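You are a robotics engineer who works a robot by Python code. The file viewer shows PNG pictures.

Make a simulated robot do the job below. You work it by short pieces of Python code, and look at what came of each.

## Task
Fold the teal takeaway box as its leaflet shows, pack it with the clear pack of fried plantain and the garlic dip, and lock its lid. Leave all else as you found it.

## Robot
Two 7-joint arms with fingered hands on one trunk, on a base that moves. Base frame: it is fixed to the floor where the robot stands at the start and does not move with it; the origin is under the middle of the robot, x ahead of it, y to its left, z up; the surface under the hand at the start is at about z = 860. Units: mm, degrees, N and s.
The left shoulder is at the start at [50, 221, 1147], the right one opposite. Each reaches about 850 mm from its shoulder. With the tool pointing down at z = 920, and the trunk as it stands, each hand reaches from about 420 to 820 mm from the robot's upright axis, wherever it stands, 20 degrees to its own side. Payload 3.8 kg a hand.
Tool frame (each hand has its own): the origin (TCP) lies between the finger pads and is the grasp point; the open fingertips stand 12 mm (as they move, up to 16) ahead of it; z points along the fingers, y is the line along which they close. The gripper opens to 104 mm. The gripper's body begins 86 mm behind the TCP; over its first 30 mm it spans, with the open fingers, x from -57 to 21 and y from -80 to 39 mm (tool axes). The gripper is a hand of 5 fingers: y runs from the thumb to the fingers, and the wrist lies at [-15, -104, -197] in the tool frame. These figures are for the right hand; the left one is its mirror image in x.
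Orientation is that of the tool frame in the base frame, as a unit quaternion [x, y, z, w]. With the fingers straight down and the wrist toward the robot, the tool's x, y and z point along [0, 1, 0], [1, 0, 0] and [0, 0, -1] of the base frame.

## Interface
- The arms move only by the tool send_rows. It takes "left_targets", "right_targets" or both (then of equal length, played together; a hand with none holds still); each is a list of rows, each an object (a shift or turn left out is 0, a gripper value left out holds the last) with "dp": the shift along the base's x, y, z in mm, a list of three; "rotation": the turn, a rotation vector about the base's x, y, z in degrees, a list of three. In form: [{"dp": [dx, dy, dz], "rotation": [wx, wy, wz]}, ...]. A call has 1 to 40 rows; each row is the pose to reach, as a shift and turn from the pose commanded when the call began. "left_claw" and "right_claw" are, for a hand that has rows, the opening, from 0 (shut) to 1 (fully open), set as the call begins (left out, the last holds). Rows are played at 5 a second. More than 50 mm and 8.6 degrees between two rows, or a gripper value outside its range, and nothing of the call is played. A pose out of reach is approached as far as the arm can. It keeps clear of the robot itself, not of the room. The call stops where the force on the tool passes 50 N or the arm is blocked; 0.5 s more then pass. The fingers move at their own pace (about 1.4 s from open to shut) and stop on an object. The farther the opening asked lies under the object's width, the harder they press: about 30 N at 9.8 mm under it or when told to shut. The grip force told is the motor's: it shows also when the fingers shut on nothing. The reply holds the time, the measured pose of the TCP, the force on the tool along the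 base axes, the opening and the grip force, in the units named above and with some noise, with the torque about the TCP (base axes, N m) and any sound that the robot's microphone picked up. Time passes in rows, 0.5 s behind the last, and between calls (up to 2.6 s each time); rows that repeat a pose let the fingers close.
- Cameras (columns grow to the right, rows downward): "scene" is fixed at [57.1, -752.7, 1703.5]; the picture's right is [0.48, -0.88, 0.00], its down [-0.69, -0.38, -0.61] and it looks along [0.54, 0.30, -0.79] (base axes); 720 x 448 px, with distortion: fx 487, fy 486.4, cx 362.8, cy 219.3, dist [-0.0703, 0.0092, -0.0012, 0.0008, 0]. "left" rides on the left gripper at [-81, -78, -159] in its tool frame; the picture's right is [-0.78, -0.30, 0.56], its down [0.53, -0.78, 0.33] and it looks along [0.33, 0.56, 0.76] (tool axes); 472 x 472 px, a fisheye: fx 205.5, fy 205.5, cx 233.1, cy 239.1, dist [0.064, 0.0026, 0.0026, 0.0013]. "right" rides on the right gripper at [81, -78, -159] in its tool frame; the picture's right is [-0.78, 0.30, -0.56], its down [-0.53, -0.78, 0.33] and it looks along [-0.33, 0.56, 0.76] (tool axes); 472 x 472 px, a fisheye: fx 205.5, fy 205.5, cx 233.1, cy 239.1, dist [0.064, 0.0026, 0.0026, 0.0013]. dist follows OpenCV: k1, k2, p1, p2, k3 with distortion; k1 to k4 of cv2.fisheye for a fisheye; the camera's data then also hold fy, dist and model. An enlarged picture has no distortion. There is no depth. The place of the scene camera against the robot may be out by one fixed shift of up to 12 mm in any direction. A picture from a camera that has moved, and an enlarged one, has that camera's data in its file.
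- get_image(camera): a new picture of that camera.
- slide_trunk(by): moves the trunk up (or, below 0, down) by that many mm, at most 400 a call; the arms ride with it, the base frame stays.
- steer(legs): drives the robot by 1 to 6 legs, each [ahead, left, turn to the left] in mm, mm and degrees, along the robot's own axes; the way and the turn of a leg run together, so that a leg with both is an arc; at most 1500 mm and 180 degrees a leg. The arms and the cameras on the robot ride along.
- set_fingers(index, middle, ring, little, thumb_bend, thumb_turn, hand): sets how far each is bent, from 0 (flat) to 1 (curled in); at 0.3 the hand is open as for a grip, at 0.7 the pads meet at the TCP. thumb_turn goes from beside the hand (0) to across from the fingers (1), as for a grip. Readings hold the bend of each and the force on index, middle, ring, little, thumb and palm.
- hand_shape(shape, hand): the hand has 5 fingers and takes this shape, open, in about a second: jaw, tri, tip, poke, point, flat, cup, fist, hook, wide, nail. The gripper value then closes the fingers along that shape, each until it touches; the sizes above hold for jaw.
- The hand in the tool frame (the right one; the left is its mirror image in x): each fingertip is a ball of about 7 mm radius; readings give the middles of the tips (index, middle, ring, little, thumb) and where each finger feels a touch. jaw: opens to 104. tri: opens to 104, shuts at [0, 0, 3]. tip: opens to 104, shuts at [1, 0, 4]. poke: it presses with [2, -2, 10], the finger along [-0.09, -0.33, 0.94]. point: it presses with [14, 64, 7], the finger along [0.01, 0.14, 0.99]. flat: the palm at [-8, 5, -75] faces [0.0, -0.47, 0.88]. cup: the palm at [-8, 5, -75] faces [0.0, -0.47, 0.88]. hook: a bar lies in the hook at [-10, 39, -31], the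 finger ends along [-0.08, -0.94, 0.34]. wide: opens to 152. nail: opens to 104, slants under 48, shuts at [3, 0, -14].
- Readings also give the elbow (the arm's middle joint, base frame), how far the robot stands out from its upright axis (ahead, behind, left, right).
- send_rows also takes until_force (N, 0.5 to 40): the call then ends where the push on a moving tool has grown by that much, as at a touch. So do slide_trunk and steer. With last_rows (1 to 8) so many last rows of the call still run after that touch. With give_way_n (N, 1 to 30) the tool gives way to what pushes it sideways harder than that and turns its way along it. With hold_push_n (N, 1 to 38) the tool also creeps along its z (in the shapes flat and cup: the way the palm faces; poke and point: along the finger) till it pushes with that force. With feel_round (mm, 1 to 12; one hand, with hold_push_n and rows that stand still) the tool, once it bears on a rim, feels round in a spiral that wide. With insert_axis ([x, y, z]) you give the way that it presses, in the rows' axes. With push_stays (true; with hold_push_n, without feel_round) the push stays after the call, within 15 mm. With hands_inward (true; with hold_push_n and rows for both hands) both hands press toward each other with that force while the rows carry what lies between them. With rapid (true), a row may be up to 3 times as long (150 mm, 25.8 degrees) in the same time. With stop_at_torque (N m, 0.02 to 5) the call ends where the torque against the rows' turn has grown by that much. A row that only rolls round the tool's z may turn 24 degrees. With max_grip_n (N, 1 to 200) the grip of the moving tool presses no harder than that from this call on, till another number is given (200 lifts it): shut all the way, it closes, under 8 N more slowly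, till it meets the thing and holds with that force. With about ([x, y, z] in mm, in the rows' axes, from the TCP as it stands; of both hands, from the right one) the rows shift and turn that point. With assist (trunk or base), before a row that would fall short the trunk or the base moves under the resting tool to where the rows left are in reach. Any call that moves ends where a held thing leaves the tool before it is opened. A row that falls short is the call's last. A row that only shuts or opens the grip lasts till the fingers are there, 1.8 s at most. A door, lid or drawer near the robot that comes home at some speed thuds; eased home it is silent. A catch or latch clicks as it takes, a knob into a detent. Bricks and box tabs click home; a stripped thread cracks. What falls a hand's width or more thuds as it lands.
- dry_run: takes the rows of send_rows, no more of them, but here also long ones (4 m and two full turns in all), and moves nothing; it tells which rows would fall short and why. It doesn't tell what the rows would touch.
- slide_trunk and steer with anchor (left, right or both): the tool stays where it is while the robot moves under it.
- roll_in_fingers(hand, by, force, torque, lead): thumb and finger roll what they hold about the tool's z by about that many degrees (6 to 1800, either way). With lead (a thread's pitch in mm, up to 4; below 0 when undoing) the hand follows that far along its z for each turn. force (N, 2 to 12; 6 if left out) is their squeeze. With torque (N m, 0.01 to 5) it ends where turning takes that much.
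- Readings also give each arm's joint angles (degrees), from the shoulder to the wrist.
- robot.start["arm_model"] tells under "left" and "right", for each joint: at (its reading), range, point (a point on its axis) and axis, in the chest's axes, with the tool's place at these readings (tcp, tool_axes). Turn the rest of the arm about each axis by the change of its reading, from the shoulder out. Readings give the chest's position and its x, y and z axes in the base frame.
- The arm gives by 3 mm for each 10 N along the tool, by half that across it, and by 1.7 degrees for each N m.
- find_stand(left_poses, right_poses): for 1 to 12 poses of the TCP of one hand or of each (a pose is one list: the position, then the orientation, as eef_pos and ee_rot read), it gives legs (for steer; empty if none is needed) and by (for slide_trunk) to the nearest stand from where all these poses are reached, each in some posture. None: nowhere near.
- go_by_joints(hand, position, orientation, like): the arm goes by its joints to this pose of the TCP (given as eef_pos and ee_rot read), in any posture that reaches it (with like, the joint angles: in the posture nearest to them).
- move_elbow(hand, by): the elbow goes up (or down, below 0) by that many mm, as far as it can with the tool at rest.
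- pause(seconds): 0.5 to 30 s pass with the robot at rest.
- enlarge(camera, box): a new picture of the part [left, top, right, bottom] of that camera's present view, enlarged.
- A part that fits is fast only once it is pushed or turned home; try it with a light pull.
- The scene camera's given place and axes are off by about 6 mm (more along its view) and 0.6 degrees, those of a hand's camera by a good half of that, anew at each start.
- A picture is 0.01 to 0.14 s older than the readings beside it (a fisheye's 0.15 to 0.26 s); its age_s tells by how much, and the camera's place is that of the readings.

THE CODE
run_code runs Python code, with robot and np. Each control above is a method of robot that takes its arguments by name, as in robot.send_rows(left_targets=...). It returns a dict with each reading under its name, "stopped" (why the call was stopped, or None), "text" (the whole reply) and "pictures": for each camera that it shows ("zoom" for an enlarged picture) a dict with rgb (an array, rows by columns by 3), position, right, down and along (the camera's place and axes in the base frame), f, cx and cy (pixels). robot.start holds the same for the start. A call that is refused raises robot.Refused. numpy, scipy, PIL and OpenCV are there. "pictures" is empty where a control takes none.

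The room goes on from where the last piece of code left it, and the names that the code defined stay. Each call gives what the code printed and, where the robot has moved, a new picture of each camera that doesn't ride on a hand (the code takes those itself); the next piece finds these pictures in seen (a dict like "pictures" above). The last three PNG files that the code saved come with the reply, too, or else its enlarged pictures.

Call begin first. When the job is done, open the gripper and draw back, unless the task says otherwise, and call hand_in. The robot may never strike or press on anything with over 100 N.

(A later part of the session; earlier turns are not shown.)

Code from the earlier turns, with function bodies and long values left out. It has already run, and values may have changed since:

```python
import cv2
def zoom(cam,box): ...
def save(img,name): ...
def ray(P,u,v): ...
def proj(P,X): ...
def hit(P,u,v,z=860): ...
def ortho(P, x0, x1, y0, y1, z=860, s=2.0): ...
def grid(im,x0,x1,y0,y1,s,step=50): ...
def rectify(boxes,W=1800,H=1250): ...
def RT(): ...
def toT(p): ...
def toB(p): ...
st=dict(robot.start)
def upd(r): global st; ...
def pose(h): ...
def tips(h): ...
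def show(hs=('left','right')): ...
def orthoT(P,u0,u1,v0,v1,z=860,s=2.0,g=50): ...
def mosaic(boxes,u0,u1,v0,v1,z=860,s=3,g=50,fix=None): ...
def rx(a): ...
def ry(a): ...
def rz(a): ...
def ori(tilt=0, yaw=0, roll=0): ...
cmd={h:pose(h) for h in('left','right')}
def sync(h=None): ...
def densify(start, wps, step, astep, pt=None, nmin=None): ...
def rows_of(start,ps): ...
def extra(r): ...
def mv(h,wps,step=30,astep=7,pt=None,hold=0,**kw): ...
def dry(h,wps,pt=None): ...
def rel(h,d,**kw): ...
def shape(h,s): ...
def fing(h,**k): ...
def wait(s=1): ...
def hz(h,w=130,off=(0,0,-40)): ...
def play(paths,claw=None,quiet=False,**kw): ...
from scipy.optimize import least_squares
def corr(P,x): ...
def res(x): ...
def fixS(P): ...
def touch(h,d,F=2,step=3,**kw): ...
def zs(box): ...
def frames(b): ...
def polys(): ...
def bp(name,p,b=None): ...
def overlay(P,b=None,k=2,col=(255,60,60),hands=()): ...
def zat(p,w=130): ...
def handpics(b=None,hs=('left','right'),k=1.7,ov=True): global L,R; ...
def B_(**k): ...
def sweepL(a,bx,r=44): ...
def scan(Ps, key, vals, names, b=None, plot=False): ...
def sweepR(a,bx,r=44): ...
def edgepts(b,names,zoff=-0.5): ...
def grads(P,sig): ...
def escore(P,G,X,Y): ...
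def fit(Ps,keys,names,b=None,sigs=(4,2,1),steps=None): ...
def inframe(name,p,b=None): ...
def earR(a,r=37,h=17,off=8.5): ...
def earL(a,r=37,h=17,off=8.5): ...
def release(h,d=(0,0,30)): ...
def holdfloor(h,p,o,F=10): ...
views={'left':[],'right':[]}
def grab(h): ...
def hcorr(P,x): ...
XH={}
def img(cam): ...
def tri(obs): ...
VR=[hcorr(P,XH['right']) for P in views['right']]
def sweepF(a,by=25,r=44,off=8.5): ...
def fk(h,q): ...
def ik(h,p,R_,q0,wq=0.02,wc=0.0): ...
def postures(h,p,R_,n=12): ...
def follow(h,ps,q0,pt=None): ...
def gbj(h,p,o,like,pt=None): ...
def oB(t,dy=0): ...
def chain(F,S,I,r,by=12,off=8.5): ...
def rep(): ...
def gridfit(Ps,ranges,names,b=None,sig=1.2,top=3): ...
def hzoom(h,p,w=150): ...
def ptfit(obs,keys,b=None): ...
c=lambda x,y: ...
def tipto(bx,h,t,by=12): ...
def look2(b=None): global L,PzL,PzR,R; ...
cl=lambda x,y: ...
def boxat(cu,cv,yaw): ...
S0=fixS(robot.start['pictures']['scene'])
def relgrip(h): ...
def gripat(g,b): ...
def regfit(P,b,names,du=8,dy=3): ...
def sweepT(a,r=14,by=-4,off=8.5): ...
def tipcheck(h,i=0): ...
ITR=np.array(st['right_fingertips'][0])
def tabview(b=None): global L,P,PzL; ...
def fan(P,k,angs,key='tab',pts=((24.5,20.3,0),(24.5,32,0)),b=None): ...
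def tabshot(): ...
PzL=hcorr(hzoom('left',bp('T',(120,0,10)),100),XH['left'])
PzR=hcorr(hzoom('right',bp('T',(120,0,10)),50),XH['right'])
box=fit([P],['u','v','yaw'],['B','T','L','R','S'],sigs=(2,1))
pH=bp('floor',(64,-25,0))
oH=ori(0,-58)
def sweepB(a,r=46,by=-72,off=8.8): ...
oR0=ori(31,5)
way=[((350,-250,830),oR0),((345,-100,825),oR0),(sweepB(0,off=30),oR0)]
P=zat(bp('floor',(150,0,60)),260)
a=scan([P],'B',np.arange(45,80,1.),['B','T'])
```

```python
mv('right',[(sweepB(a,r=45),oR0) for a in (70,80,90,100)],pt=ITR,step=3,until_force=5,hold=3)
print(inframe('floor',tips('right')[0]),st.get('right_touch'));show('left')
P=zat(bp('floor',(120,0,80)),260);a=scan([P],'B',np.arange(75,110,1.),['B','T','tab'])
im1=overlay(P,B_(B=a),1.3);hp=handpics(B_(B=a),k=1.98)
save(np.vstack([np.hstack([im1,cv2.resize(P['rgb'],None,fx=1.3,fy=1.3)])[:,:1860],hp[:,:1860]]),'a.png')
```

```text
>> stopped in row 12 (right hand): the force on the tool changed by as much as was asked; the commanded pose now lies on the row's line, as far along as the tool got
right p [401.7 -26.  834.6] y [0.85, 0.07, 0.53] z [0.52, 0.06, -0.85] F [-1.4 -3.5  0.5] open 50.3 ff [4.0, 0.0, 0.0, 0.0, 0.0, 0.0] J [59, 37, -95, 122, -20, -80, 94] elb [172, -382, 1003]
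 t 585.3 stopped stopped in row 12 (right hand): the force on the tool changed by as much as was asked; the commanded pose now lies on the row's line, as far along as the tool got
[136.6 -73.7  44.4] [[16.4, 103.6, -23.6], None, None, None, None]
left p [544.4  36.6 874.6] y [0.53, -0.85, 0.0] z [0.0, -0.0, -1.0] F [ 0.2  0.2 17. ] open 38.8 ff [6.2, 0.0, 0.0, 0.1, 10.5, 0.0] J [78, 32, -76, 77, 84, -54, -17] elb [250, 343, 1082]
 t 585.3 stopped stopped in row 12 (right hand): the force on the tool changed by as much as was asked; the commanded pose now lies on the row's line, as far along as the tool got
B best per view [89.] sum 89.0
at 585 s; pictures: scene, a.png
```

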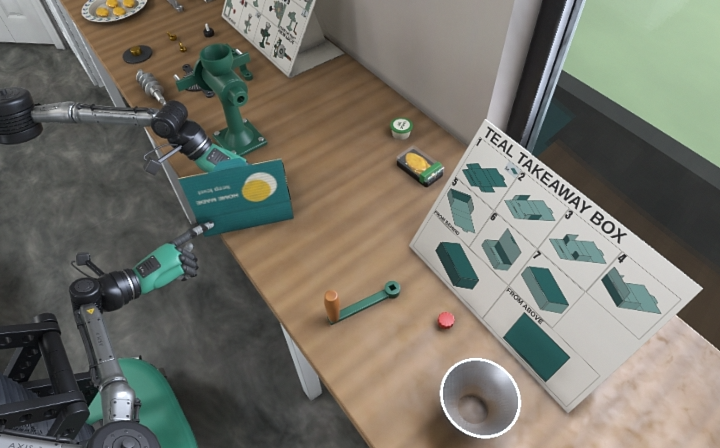

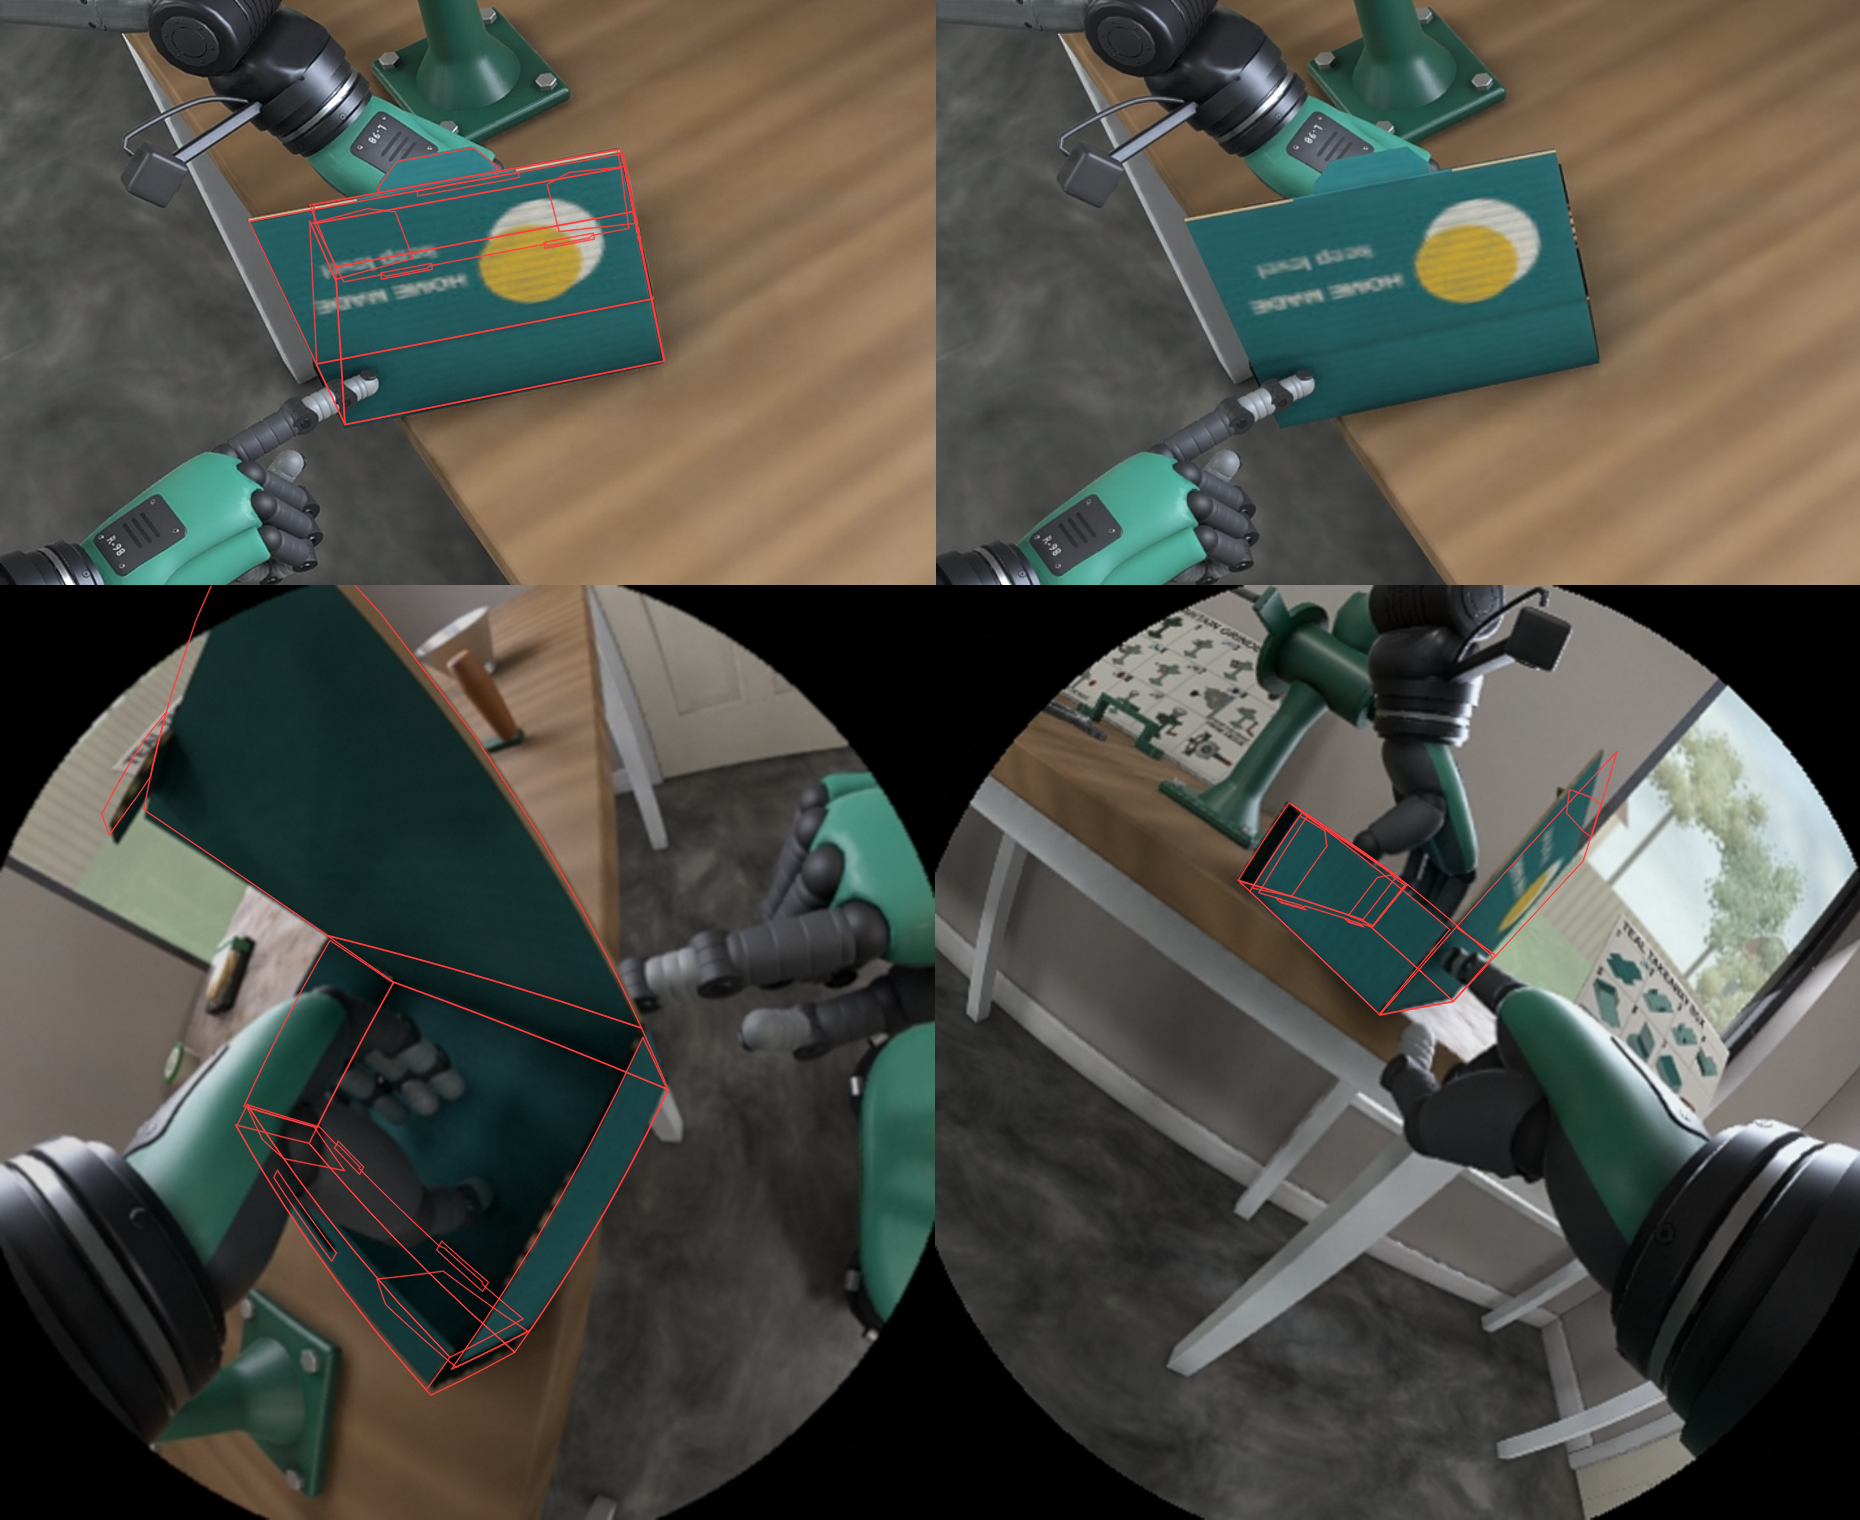

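```python
mv('right',[(sweepB(a,r=45),oR0) for a in (85,70,55,42)]+[(sweepB(40,r=45,by=-150,off=15),oR0)],pt=ITR,step=5,hold=1)
P=zat(bp('floor',(120,0,80)),260);a=scan([P],'B',np.arange(45,80,1.),['T','tab']);box['B']=a
release('left',(0,0,110))
mv('left',[((430,170,1030),ori(0,-40)),((340,310,1030),ori(5,-25))],quiet=True)
mv('right',[((340,-110,900),ori(15,0))],pt=ITR,quiet=True)
P=zat(bp('floor',(120,0,60)),260)
box=fit([P],['u','v','yaw','B'],['T','tab','L','R','S'],sigs=(2,1))
save(overlay(P),'a.png')
```

```text
right p [317.4 -31.4 806.9] y [0.86, 0.08, 0.51] z [0.51, 0.03, -0.86] F [-0.1  0.5 -0.5] open 53.8 ff [0.0, 0.0, 0.0, 0.0, 0.1, 0.0] J [52, 38, -102, 129, -30, -89, 95] elb [146, -386, 980]
 t 591.3 stopped None
B best per view [55.] sum 55.0
  !! off target left [  0.1   2.1 -11.3]
  >> right hand out of reach, approached as far as the arm can: row 3 (row 3: joint 4 at its end (1 is at the shoulder); short by 17.0 mm and 2.0 degrees)
  !! off target right [ 27.   34.8 -18.6]
{'u': 589.9, 'v': 86.2, 'yaw': -113.1, 'B': 55.3} 13.18
at 599 s; pictures: scene, a.png
```

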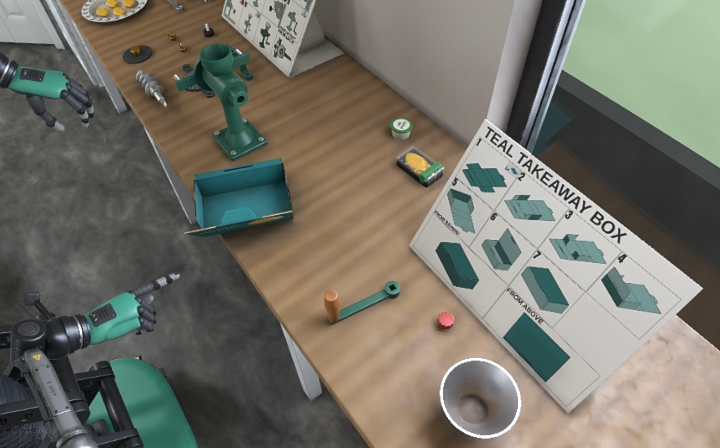

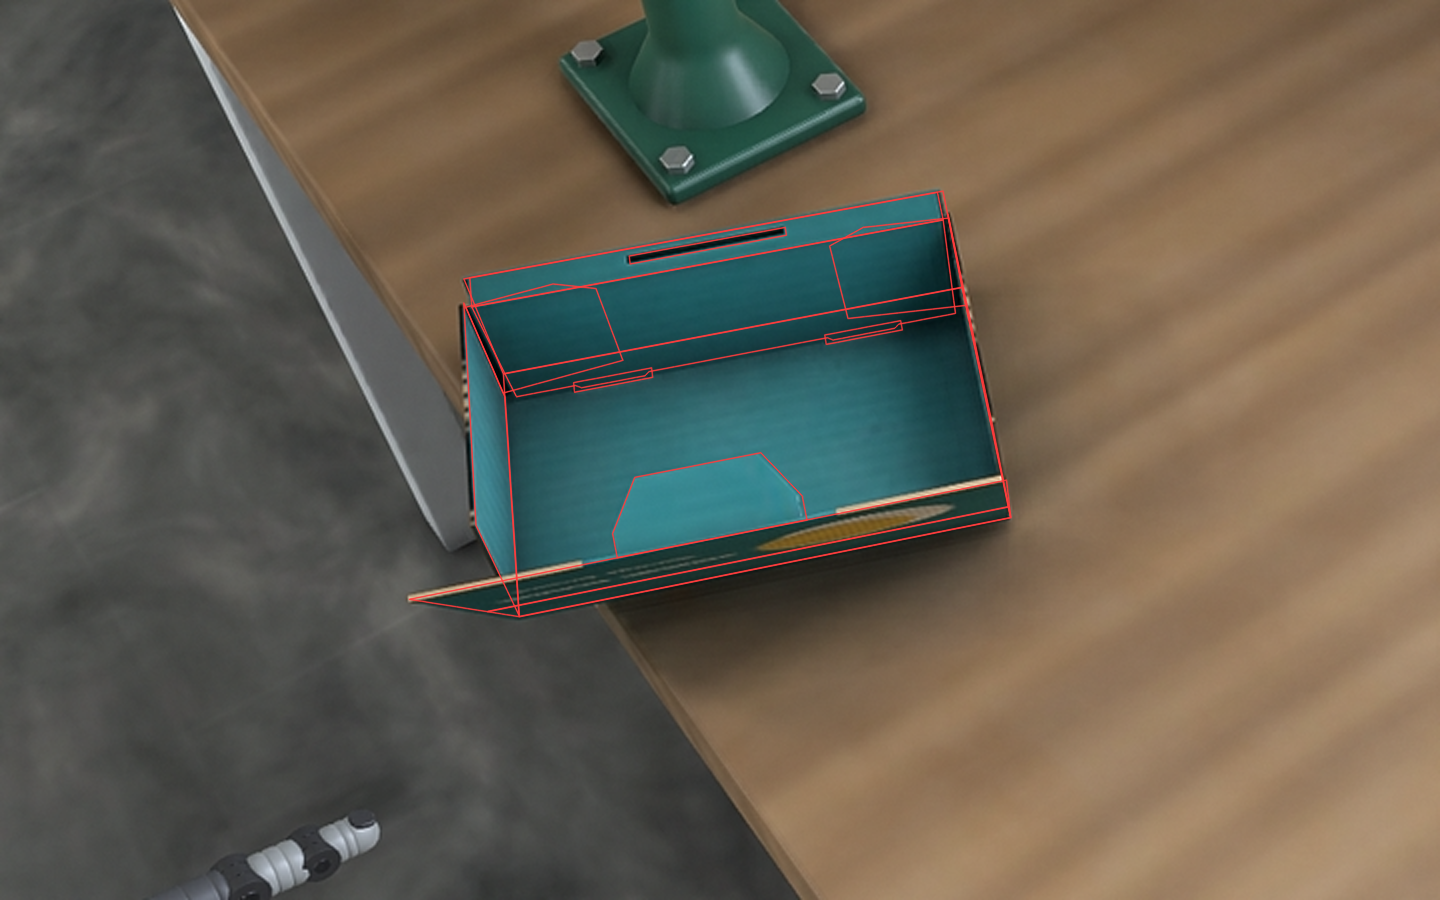

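```python
wait(0.5);sync('right');show('right')
GP=(62,-96.7,40)
oG=ori(0,box['yaw']+90);pG=bp('floor',GP)
way=[((330,0,850),ori(20,-5)),((370,80,900),ori(12,-18)),((410,90,985),ori(5,-23)),(pG+[0,0,80],oG)]
dry('right',way+[(pG,oG)])
bs=[boxat(572,25,-90),boxat(575,10,-60),boxat(570,-15,-30),boxat(563,-35,0)]
dry('right',way+[(pG,oG)]+[(bp('floor',GP,b),ori(0,b['yaw']+90)) for b in bs])
```

```text
right p [280.  -87.2 832.4] y [0.93, 0.04, 0.35] z [0.35, 0.01, -0.93] F [-0.7  0.4 -0.1] open 53.8 ff [0.0, 0.0, 0.0, 0.0, 0.1, 0.0] J [53, 51, -99, 144, -19, -91, 92] elb [117, -437, 1011]
 t 599.3 stopped None
every row is in reach
right fingertips at the last pose, as now bent (base frame): [[537.0, -200.0, 930.0], [449.0, -136.0, 959.0], [435.0, -144.0, 965.0], [427.0, -152.0, 969.0], [495.0, -145.0, 929.0]]
every row is in reach
right fingertips at the last pose, as now bent (base frame): [[486.0, -254.0, 930.0], [461.0, -360.0, 959.0], [474.0, -370.0, 965.0], [485.0, -375.0, 969.0], [452.0, -315.0, 929.0]]
at 599 s; pictures: scene
```

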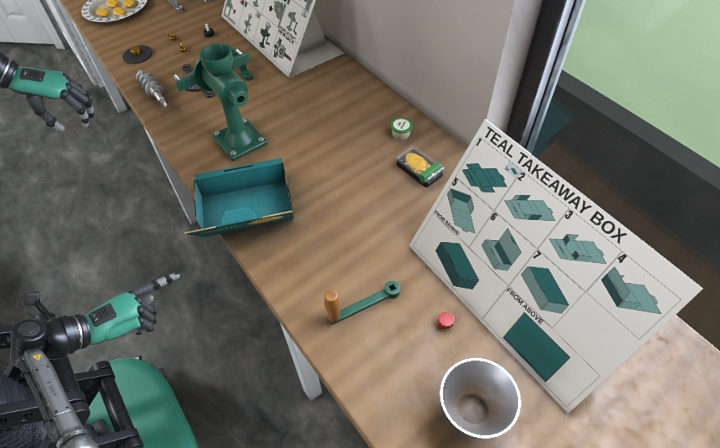

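```python
shape('right','jaw');wait(1);mv('right',(cmd['right'][0],None),claw=0.33,hold=5,quiet=True)
mv('right',way,step=20,hold=2)
mv('right',[(pG,oG)],step=8,until_force=4,hold=2)
print([inframe('floor',t).round().tolist() for t in tips('right')])
mv('right',[(pG,oG)],claw=0.0,max_grip_n=10,hold=8)
print([inframe('floor',t).round().tolist() for t in tips('right')],st['right_grip_force'])
P=zat(bp('floor',(120,0,60)),260)
box=regfit(P,box,['T','tab','L','S'],du=8,dy=4)
save(overlay(P),'a.png')
```

```text
right jaw [0.31, 0.37, 0.37, 0.4, 0.32, 0.94] [[5.7, 56.0, 3.9], [-10.8, 49.7, 4.1], [-26.4, 50.6, 1.7], [-44.6, 47.8, -14.9], [0.6, -55.8, 2.6]] []
right p [474.   67.4 981.7] y [0.92, -0.39, -0.0] z [-0.0, 0.0, -1.0] F [ 0.4 -0.  -0.6] open 34.1 ff [0.1, 0.0, 0.0, 0.0, 0.0, 0.0] J [94, 3, -83, 83, 49, -101, 95] elb [273, -216, 1148]
 t 608.7 stopped None
right p [476.2  68.1 901.7] y [0.92, -0.39, -0.0] z [-0.0, 0.0, -1.0] F [-0.2  1.3  0.4] open 34.1 ff [0.1, 0.0, 0.0, 0.0, 0.1, 0.0] J [87, 3, -89, 82, 44, -95, 98] elb [271, -219, 1111]
 t 612.5 stopped None
[[55.0, -73.0, 37.0], [72.0, -74.0, 36.0], [88.0, -72.0, 41.0], [104.0, -71.0, 53.0], [61.0, -124.0, 38.0]]
right p [476.2  68.  901.9] y [0.92, -0.39, -0.0] z [-0.0, 0.0, -1.0] F [ 0.  -0.1 -0.2] open 0.0 ff [5.4, 2.4, 0.6, 0.0, 8.4, 0.0] J [87, 3, -89, 82, 44, -95, 98] elb [271, -219, 1111]
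 t 615.5 stopped None
[[56.0, -91.0, 37.0], [73.0, -93.0, 37.0], [89.0, -95.0, 40.0], [105.0, -95.0, 53.0], [60.0, -105.0, 40.0]] 10.1
[(11.02, (583.9070502916644, 78.21685282834241, -116.10926389473023))]
{'u': 589.2, 'v': 70.4, 'yaw': -121.6} 14.63
at 616 s; pictures: scene, a.png
```

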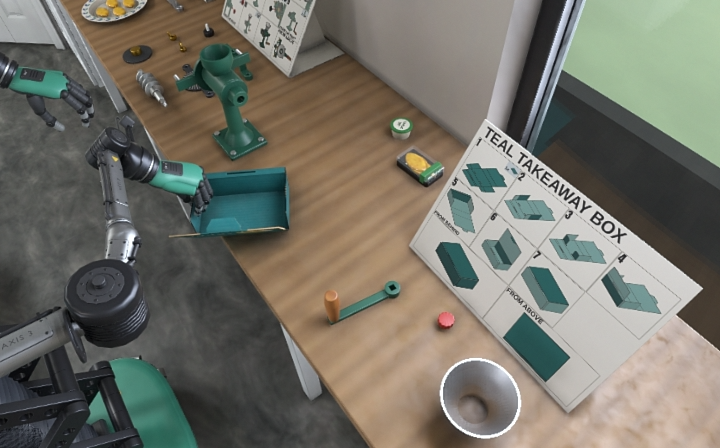

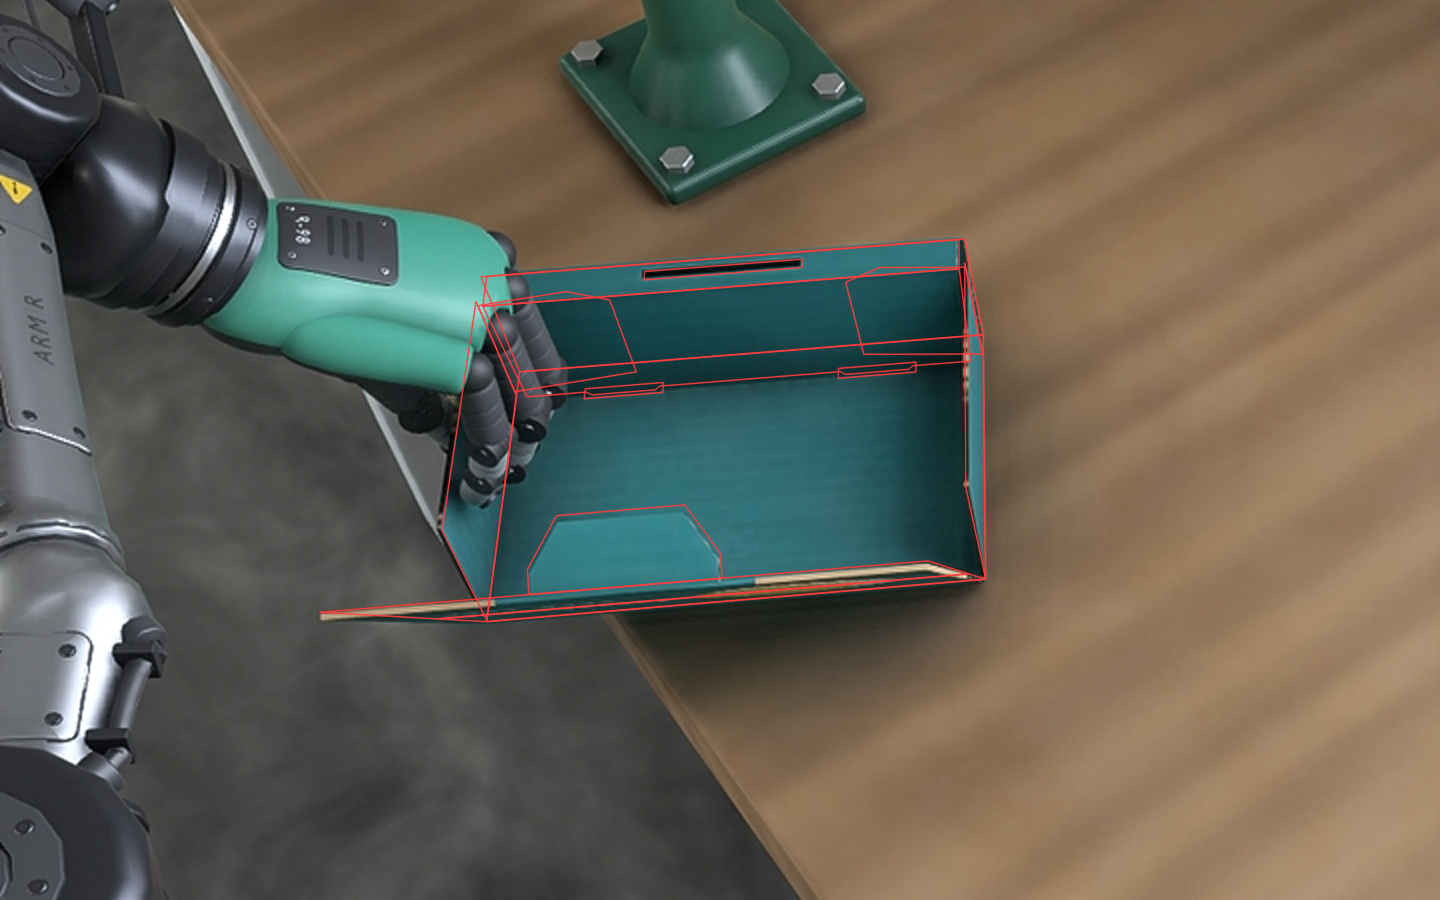

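```python
g=relgrip('right');print(g[0])
bs=[boxat(570,20,-100),boxat(578,10,-65),boxat(572,-15,-30),boxat(563,-35,0)]
dry('right',[gripat(g,b) for b in bs])
mv('right',[gripat(g,b) for b in bs],step=10,astep=3,until_force=8,hold=2)
mv('right',(cmd['right'][0],None),claw=0.33,hold=6,max_grip_n=10)
rel('right',(0,0,90),step=10,until_force=5,hold=1,quiet=True)
mv('right',[((440,-330,1060),ori(5,45))],hold=1)
P=zat(bp('floor',(120,0,60),bs[-1]),240)
box=regfit(P,bs[-1],['T','tab','L','S','R','B'],du=12,dy=6)
box=fit([P],['u','v','yaw','B'],['T','tab','L','R','S','B'],sigs=(2,1))
save(overlay(P),'a.png')
```

```text
[ 61.8 -94.1  40. ]
every row is in reach
right fingertips at the last pose, as now bent (base frame): [[453.0, -341.0, 898.0], [468.0, -347.0, 898.0], [484.0, -354.0, 902.0], [498.0, -358.0, 914.0], [453.0, -354.0, 900.0]]
right p [ 558.5 -128.3  901.6] y [-0.15, 0.99, 0.0] z [-0.0, 0.0, -1.0] F [0.6 0.4 0.1] open 0.3 ff [5.4, 2.1, 1.1, 0.0, 8.5, 0.0] J [87, 16, -75, 32, 112, -85, -87] elb [267, -282, 1118]
 t 626.3 stopped None
right p [ 558.5 -128.6  901.7] y [-0.15, 0.99, 0.0] z [0.0, 0.0, -1.0] F [ 0.  -0.8  0.7] open 36.2 ff [0.0, 0.1, 0.0, 0.0, 0.0, 0.0] J [87, 16, -75, 32, 112, -85, -87] elb [265, -280, 1117]
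 t 628.8 stopped None
right p [ 438.6 -329.5 1061.4] y [0.7, 0.71, 0.09] z [0.06, 0.06, -1.0] F [ 0.2 -1.  -0.4] open 36.3 ff [0.1, 0.0, 0.0, 0.0, 0.0, 0.1] J [90, 79, -67, 101, 109, -67, -27] elb [57, -506, 1162]
 t 635.2 stopped None
[(11.78, (501.0, -31.0, -3.0))]
{'u': 501.1, 'v': -30.6, 'yaw': -3.4} 11.3
{'u': 501.3, 'v': -30.4, 'yaw': -3.1, 'B': 54.3} 11.01
at 635 s; pictures: scene, a.png
```

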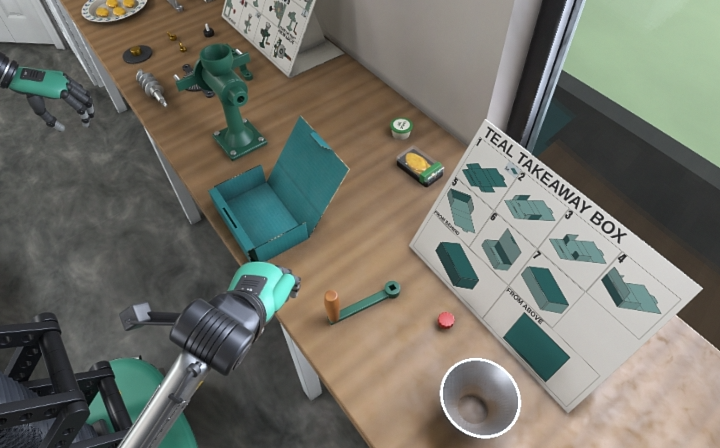

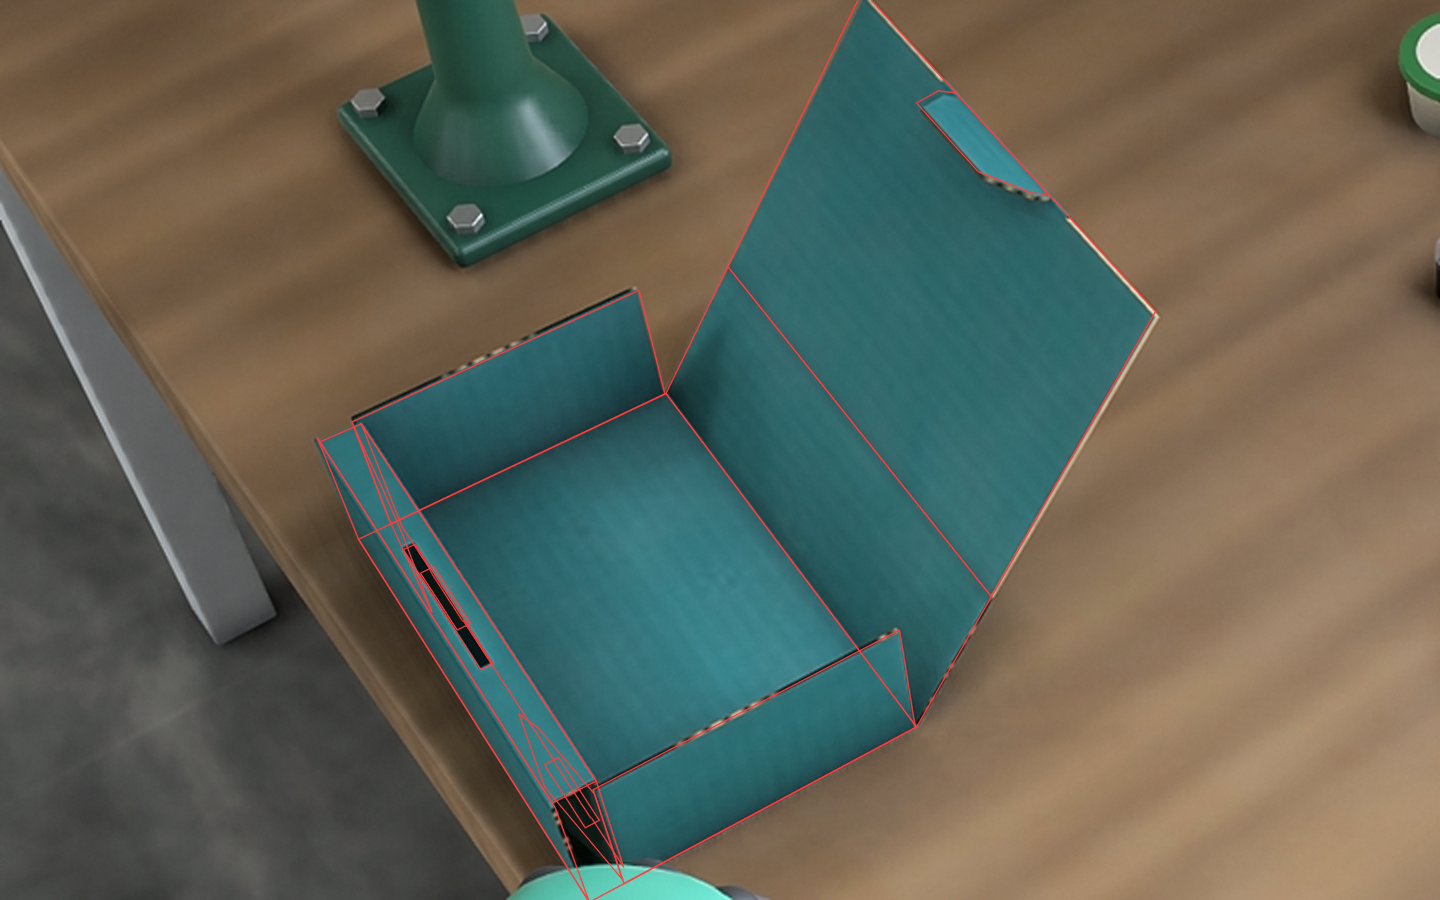

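```python
Pi=zs([355,115,475,190]);
im=cv2.resize(Pi['rgb'],None,fx=2.4,fy=2.4,interpolation=cv2.INTER_CUBIC)
save(im,'a.png')
R=img('right');PzR=hcorr(hzoom('right',np.array([960,-70,880.]),70),XH['right'])
save(cv2.resize(PzR['rgb'],None,fx=2,fy=2,interpolation=cv2.INTER_CUBIC),'b.png')
```

```text
at 635 s; pictures: a.png, b.png
```

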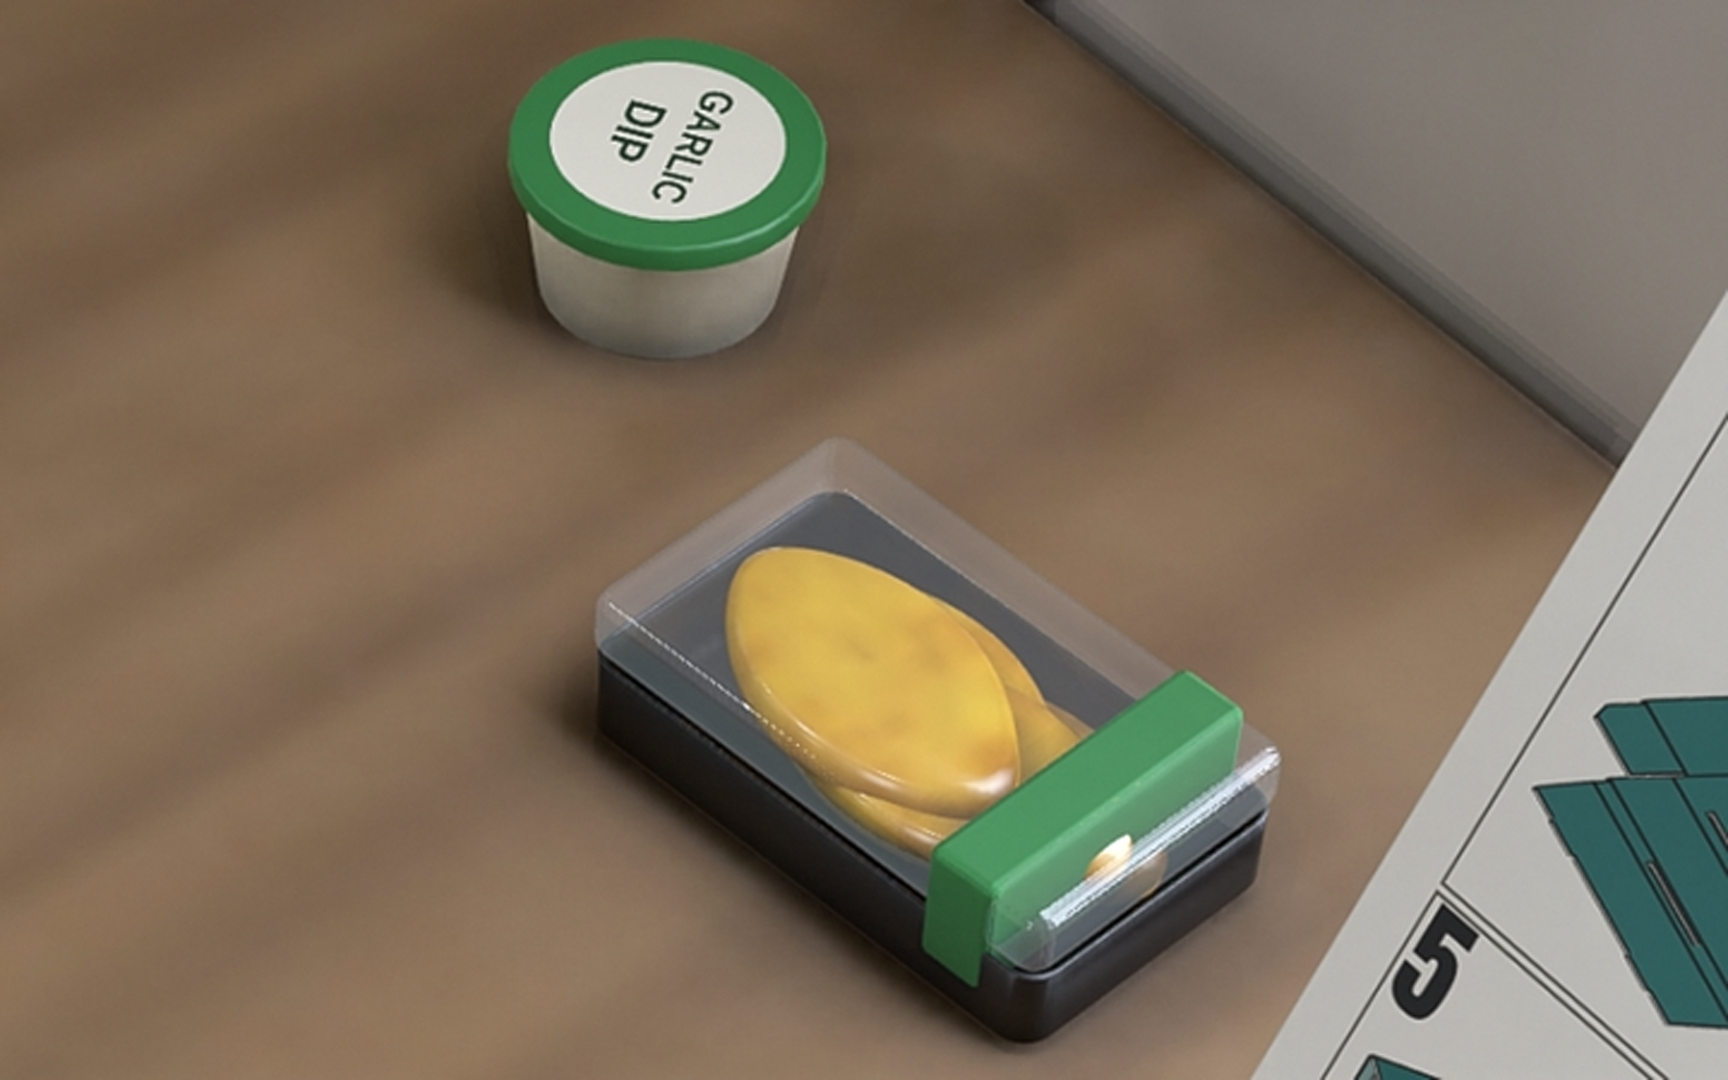

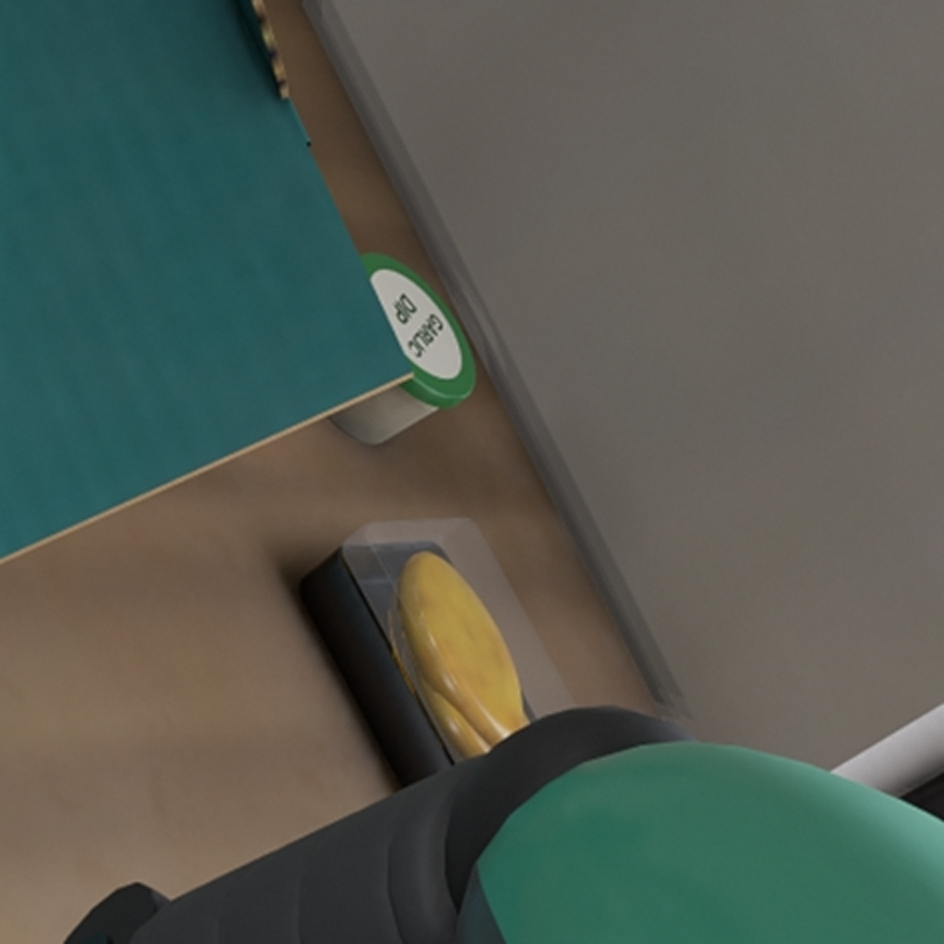

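```python
px=lambda x,y:((x+.5)/2.4-.5,(y+.5)/2.4-.5)
def f(x):
    cu,cv_,yaw,l,w,h=x;Rz=rz(yaw);C=np.array([cu,cv_,860.])
    pts=[((-w/2,l/2,0),(592,738)),((-w/2,-l/2,0),(1025,1055)),((w/2,-l/2,0),(1266,885)),((-w/2,l/2,h),(590,597)),((w/2,l/2,h),(838,430)),((w/2,-l/2,h),(1290,748)),((-w/2,-l/2,h),(1042,925))]
    return np.concatenate([proj(Pi,toB(C+Rz.apply(p)))[0]-px(*q) for p,q in pts])
s=least_squares(f,[943,-120,0,105,60,30]);pack=s.x;print('pack',pack,s.fun)
def f(x):
    cu,cv_,r1,r0,h=x;t=np.linspace(0,2*np.pi,180)
    top=proj(Pi,toB(np.c_[cu+r1*np.cos(t),cv_+r1*np.sin(t),np.full(180,860+h)]));bot=proj(Pi,toB(np.c_[cu+r0*np.cos(t),cv_+r0*np.sin(t),np.full(180,860.)]))
    return np.array([top[:,0].min()-px(510,0)[0],top[:,0].max()-px(827,0)[0],top[:,1].min()-px(0,38)[1],top[:,1].max()-px(0,250)[1],bot[:,1].max()-px(0,358)[1],bot[:,0].min()-px(540,0)[0],bot[:,0].max()-px(782,0)[0]])
s=least_squares(f,[985,-3,26,20,35]);dip=s.x;print('dip',dip,s.fun)
print('wall',toT(hit(Pi,*px(1100,60))),toT(hit(Pi,*px(1600,465))))
print('leaflet top-left',tri([(S0,(485,119)),(hcorr(robot.start['pictures'].get('right',views['right'][1]),XH['right']) if False else VR[1],((1055-614)/1.3,(822-614)/1.3))]))
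def P7(p,o): return toB(p).tolist()+(RT()*o).as_quat().tolist()
for t in (0,15):
    r=robot.find_stand(right_poses=[P7((pack[0],pack[1],875),ori(t,0)),P7((pack[0],pack[1],1060),ori(t,0)),P7((dip[0],dip[1],880),ori(t,10)),P7((dip[0],dip[1],1060),ori(t,10))]);print(r['text'])
```

```text
pack [ 934.4 -129.3    5.3   97.6   56.3   31.5] [-2.  -1.7  0.   2.7 -1.1 -1.4  2.6  0.2  0.4  0.  -0.9 -0.9  1.   0.8]
dip [982.3  -6.2  26.9  21.   29.9] [ 0.5  0.3 -0.1  0.2 -0.1 -0.4 -0.4]
wall [1080.2  -11.8  860. ] [1077.5 -140.1  860. ]
leaflet top-left (array([ 919.5, -285.2, 1131.2]), [2.0, 2.0])
legs: [[375.0, 225.0, 0.0], [0.0, 0.0, 15.0]]
by: 0.0
legs: [[375.0, 150.0, 0.0]]
by: 0.0
at 635 s; pictures: scene
```

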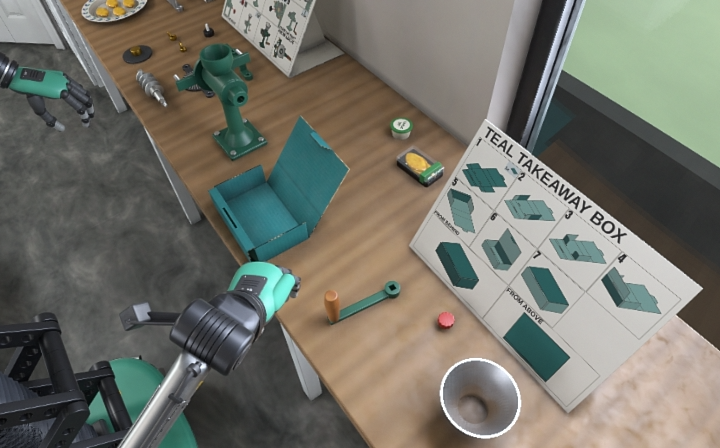

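```python
L=img('left');R=img('right');Sn=img('scene')
print(st['stands out'],toT(st['robot x, y, heading'][:2]+[0]),st['robot x, y, heading'][2]+24.4)
a=orthoT(R,-500,900,-700,600,0,0.62,100);b=orthoT(L,-500,900,-700,600,0,0.62,100)
save(np.hstack([a,b]),'a.png')
save(np.hstack([cv2.resize(q['rgb'],None,fx=1.8,fy=1.8) for q in (L,R)]),'b.png')
```

```text
[574.0, 359.0, 574.0, 566.0] [-56.6  -1.3   0. ] -1.7000000000000028
at 635 s; pictures: a.png, b.png
```

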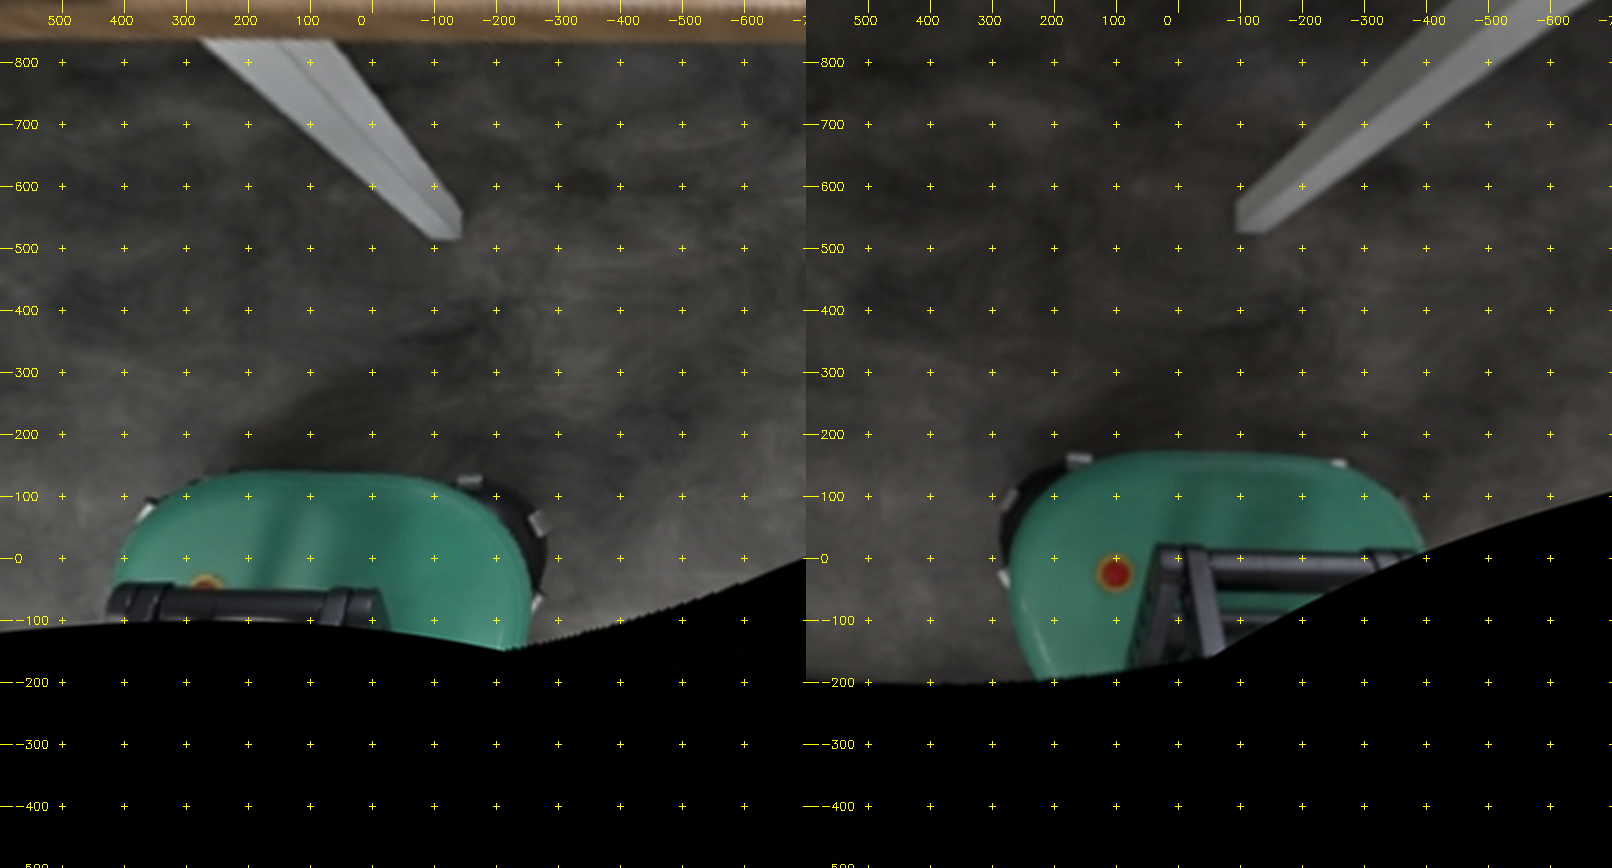

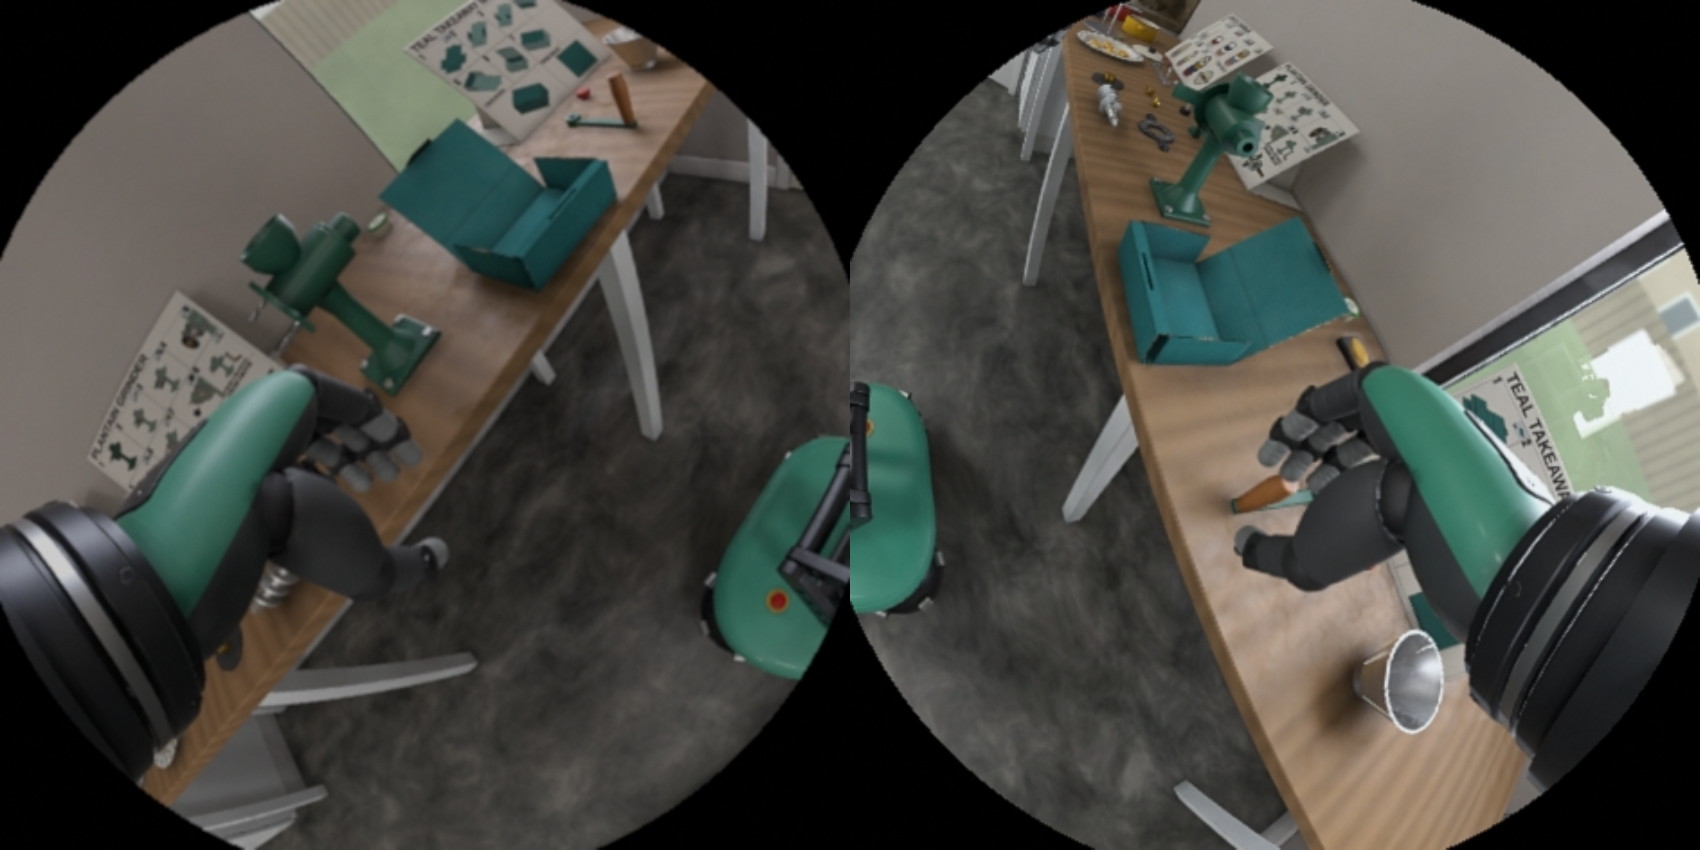

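```python
print(box, pack, dip)
print([k for k in st.keys()])
S=img('scene');save(S['rgb'],'s.png')
```

```text
{'u': 501.28191805155825, 'v': -30.357816517210594, 'z': 861, 'yaw': -3.1445721151896864, 'pitch': 0, 'roll': 0, 'L': 90, 'R': 89.5, 'eL': 84, 'eR': 84, 'F': 89.765625, 'S': 92, 'I': 88, 'B': 54.31967965409723, 'T': 0, 'tab': 92} [ 934.4 -129.3    5.3   97.6   56.3   31.5] [982.3  -6.2  26.9  21.   29.9]
['stopped', 'text', 'time', 'left_eef_pos', 'left_ee_rot', 'left_contact_force', 'left_torque', 'left_opening', 'left_grip_force', 'left_shape', 'left_bend', 'left_finger forces', 'left_fingertips', 'left_joint angles', 'left_elbow', 'right_eef_pos', 'right_ee_rot', 'right_contact_force', 'right_torque', 'right_opening', 'right_grip_force', 'right_shape', 'right_bend', 'right_finger forces', 'right_fingertips', 'right_joint angles', 'right_elbow', 'trunk travel left (down, up)', 'robot x, y, heading', 'stands out', 'chest position', 'chest axes', 'pictures', 'arm_model', 'left_mean force', 'right_mean force', "left joints allow a turn about the tool's z of", "right joints allow a turn about the tool's z of", 'right_touch', 'stopped in row 12 (right hand)', 'stopped in row 11 (right hand)', 'stopped in row 9 (right hand)', 'stopped in row 16 (right hand)', 'stopped in row 19 (right hand)', 'right_still pressing with', 'left_touch', 'stopped in row 9 (left hand)', 'left_still pressing with', 'right hand out of reach, approached as far as the arm can', 'stopped in row 12 (left hand)', 'stopped (right hand)', 'stopped in row 7 (right hand)', 'left hand out of reach, approached as far as the arm can', 'stopped in row 8 (right hand)', 'heard', 'stopped in row 16 (left hand)', 'stopped in row 8 (left hand)']
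at 635 s; pictures: s.png
```

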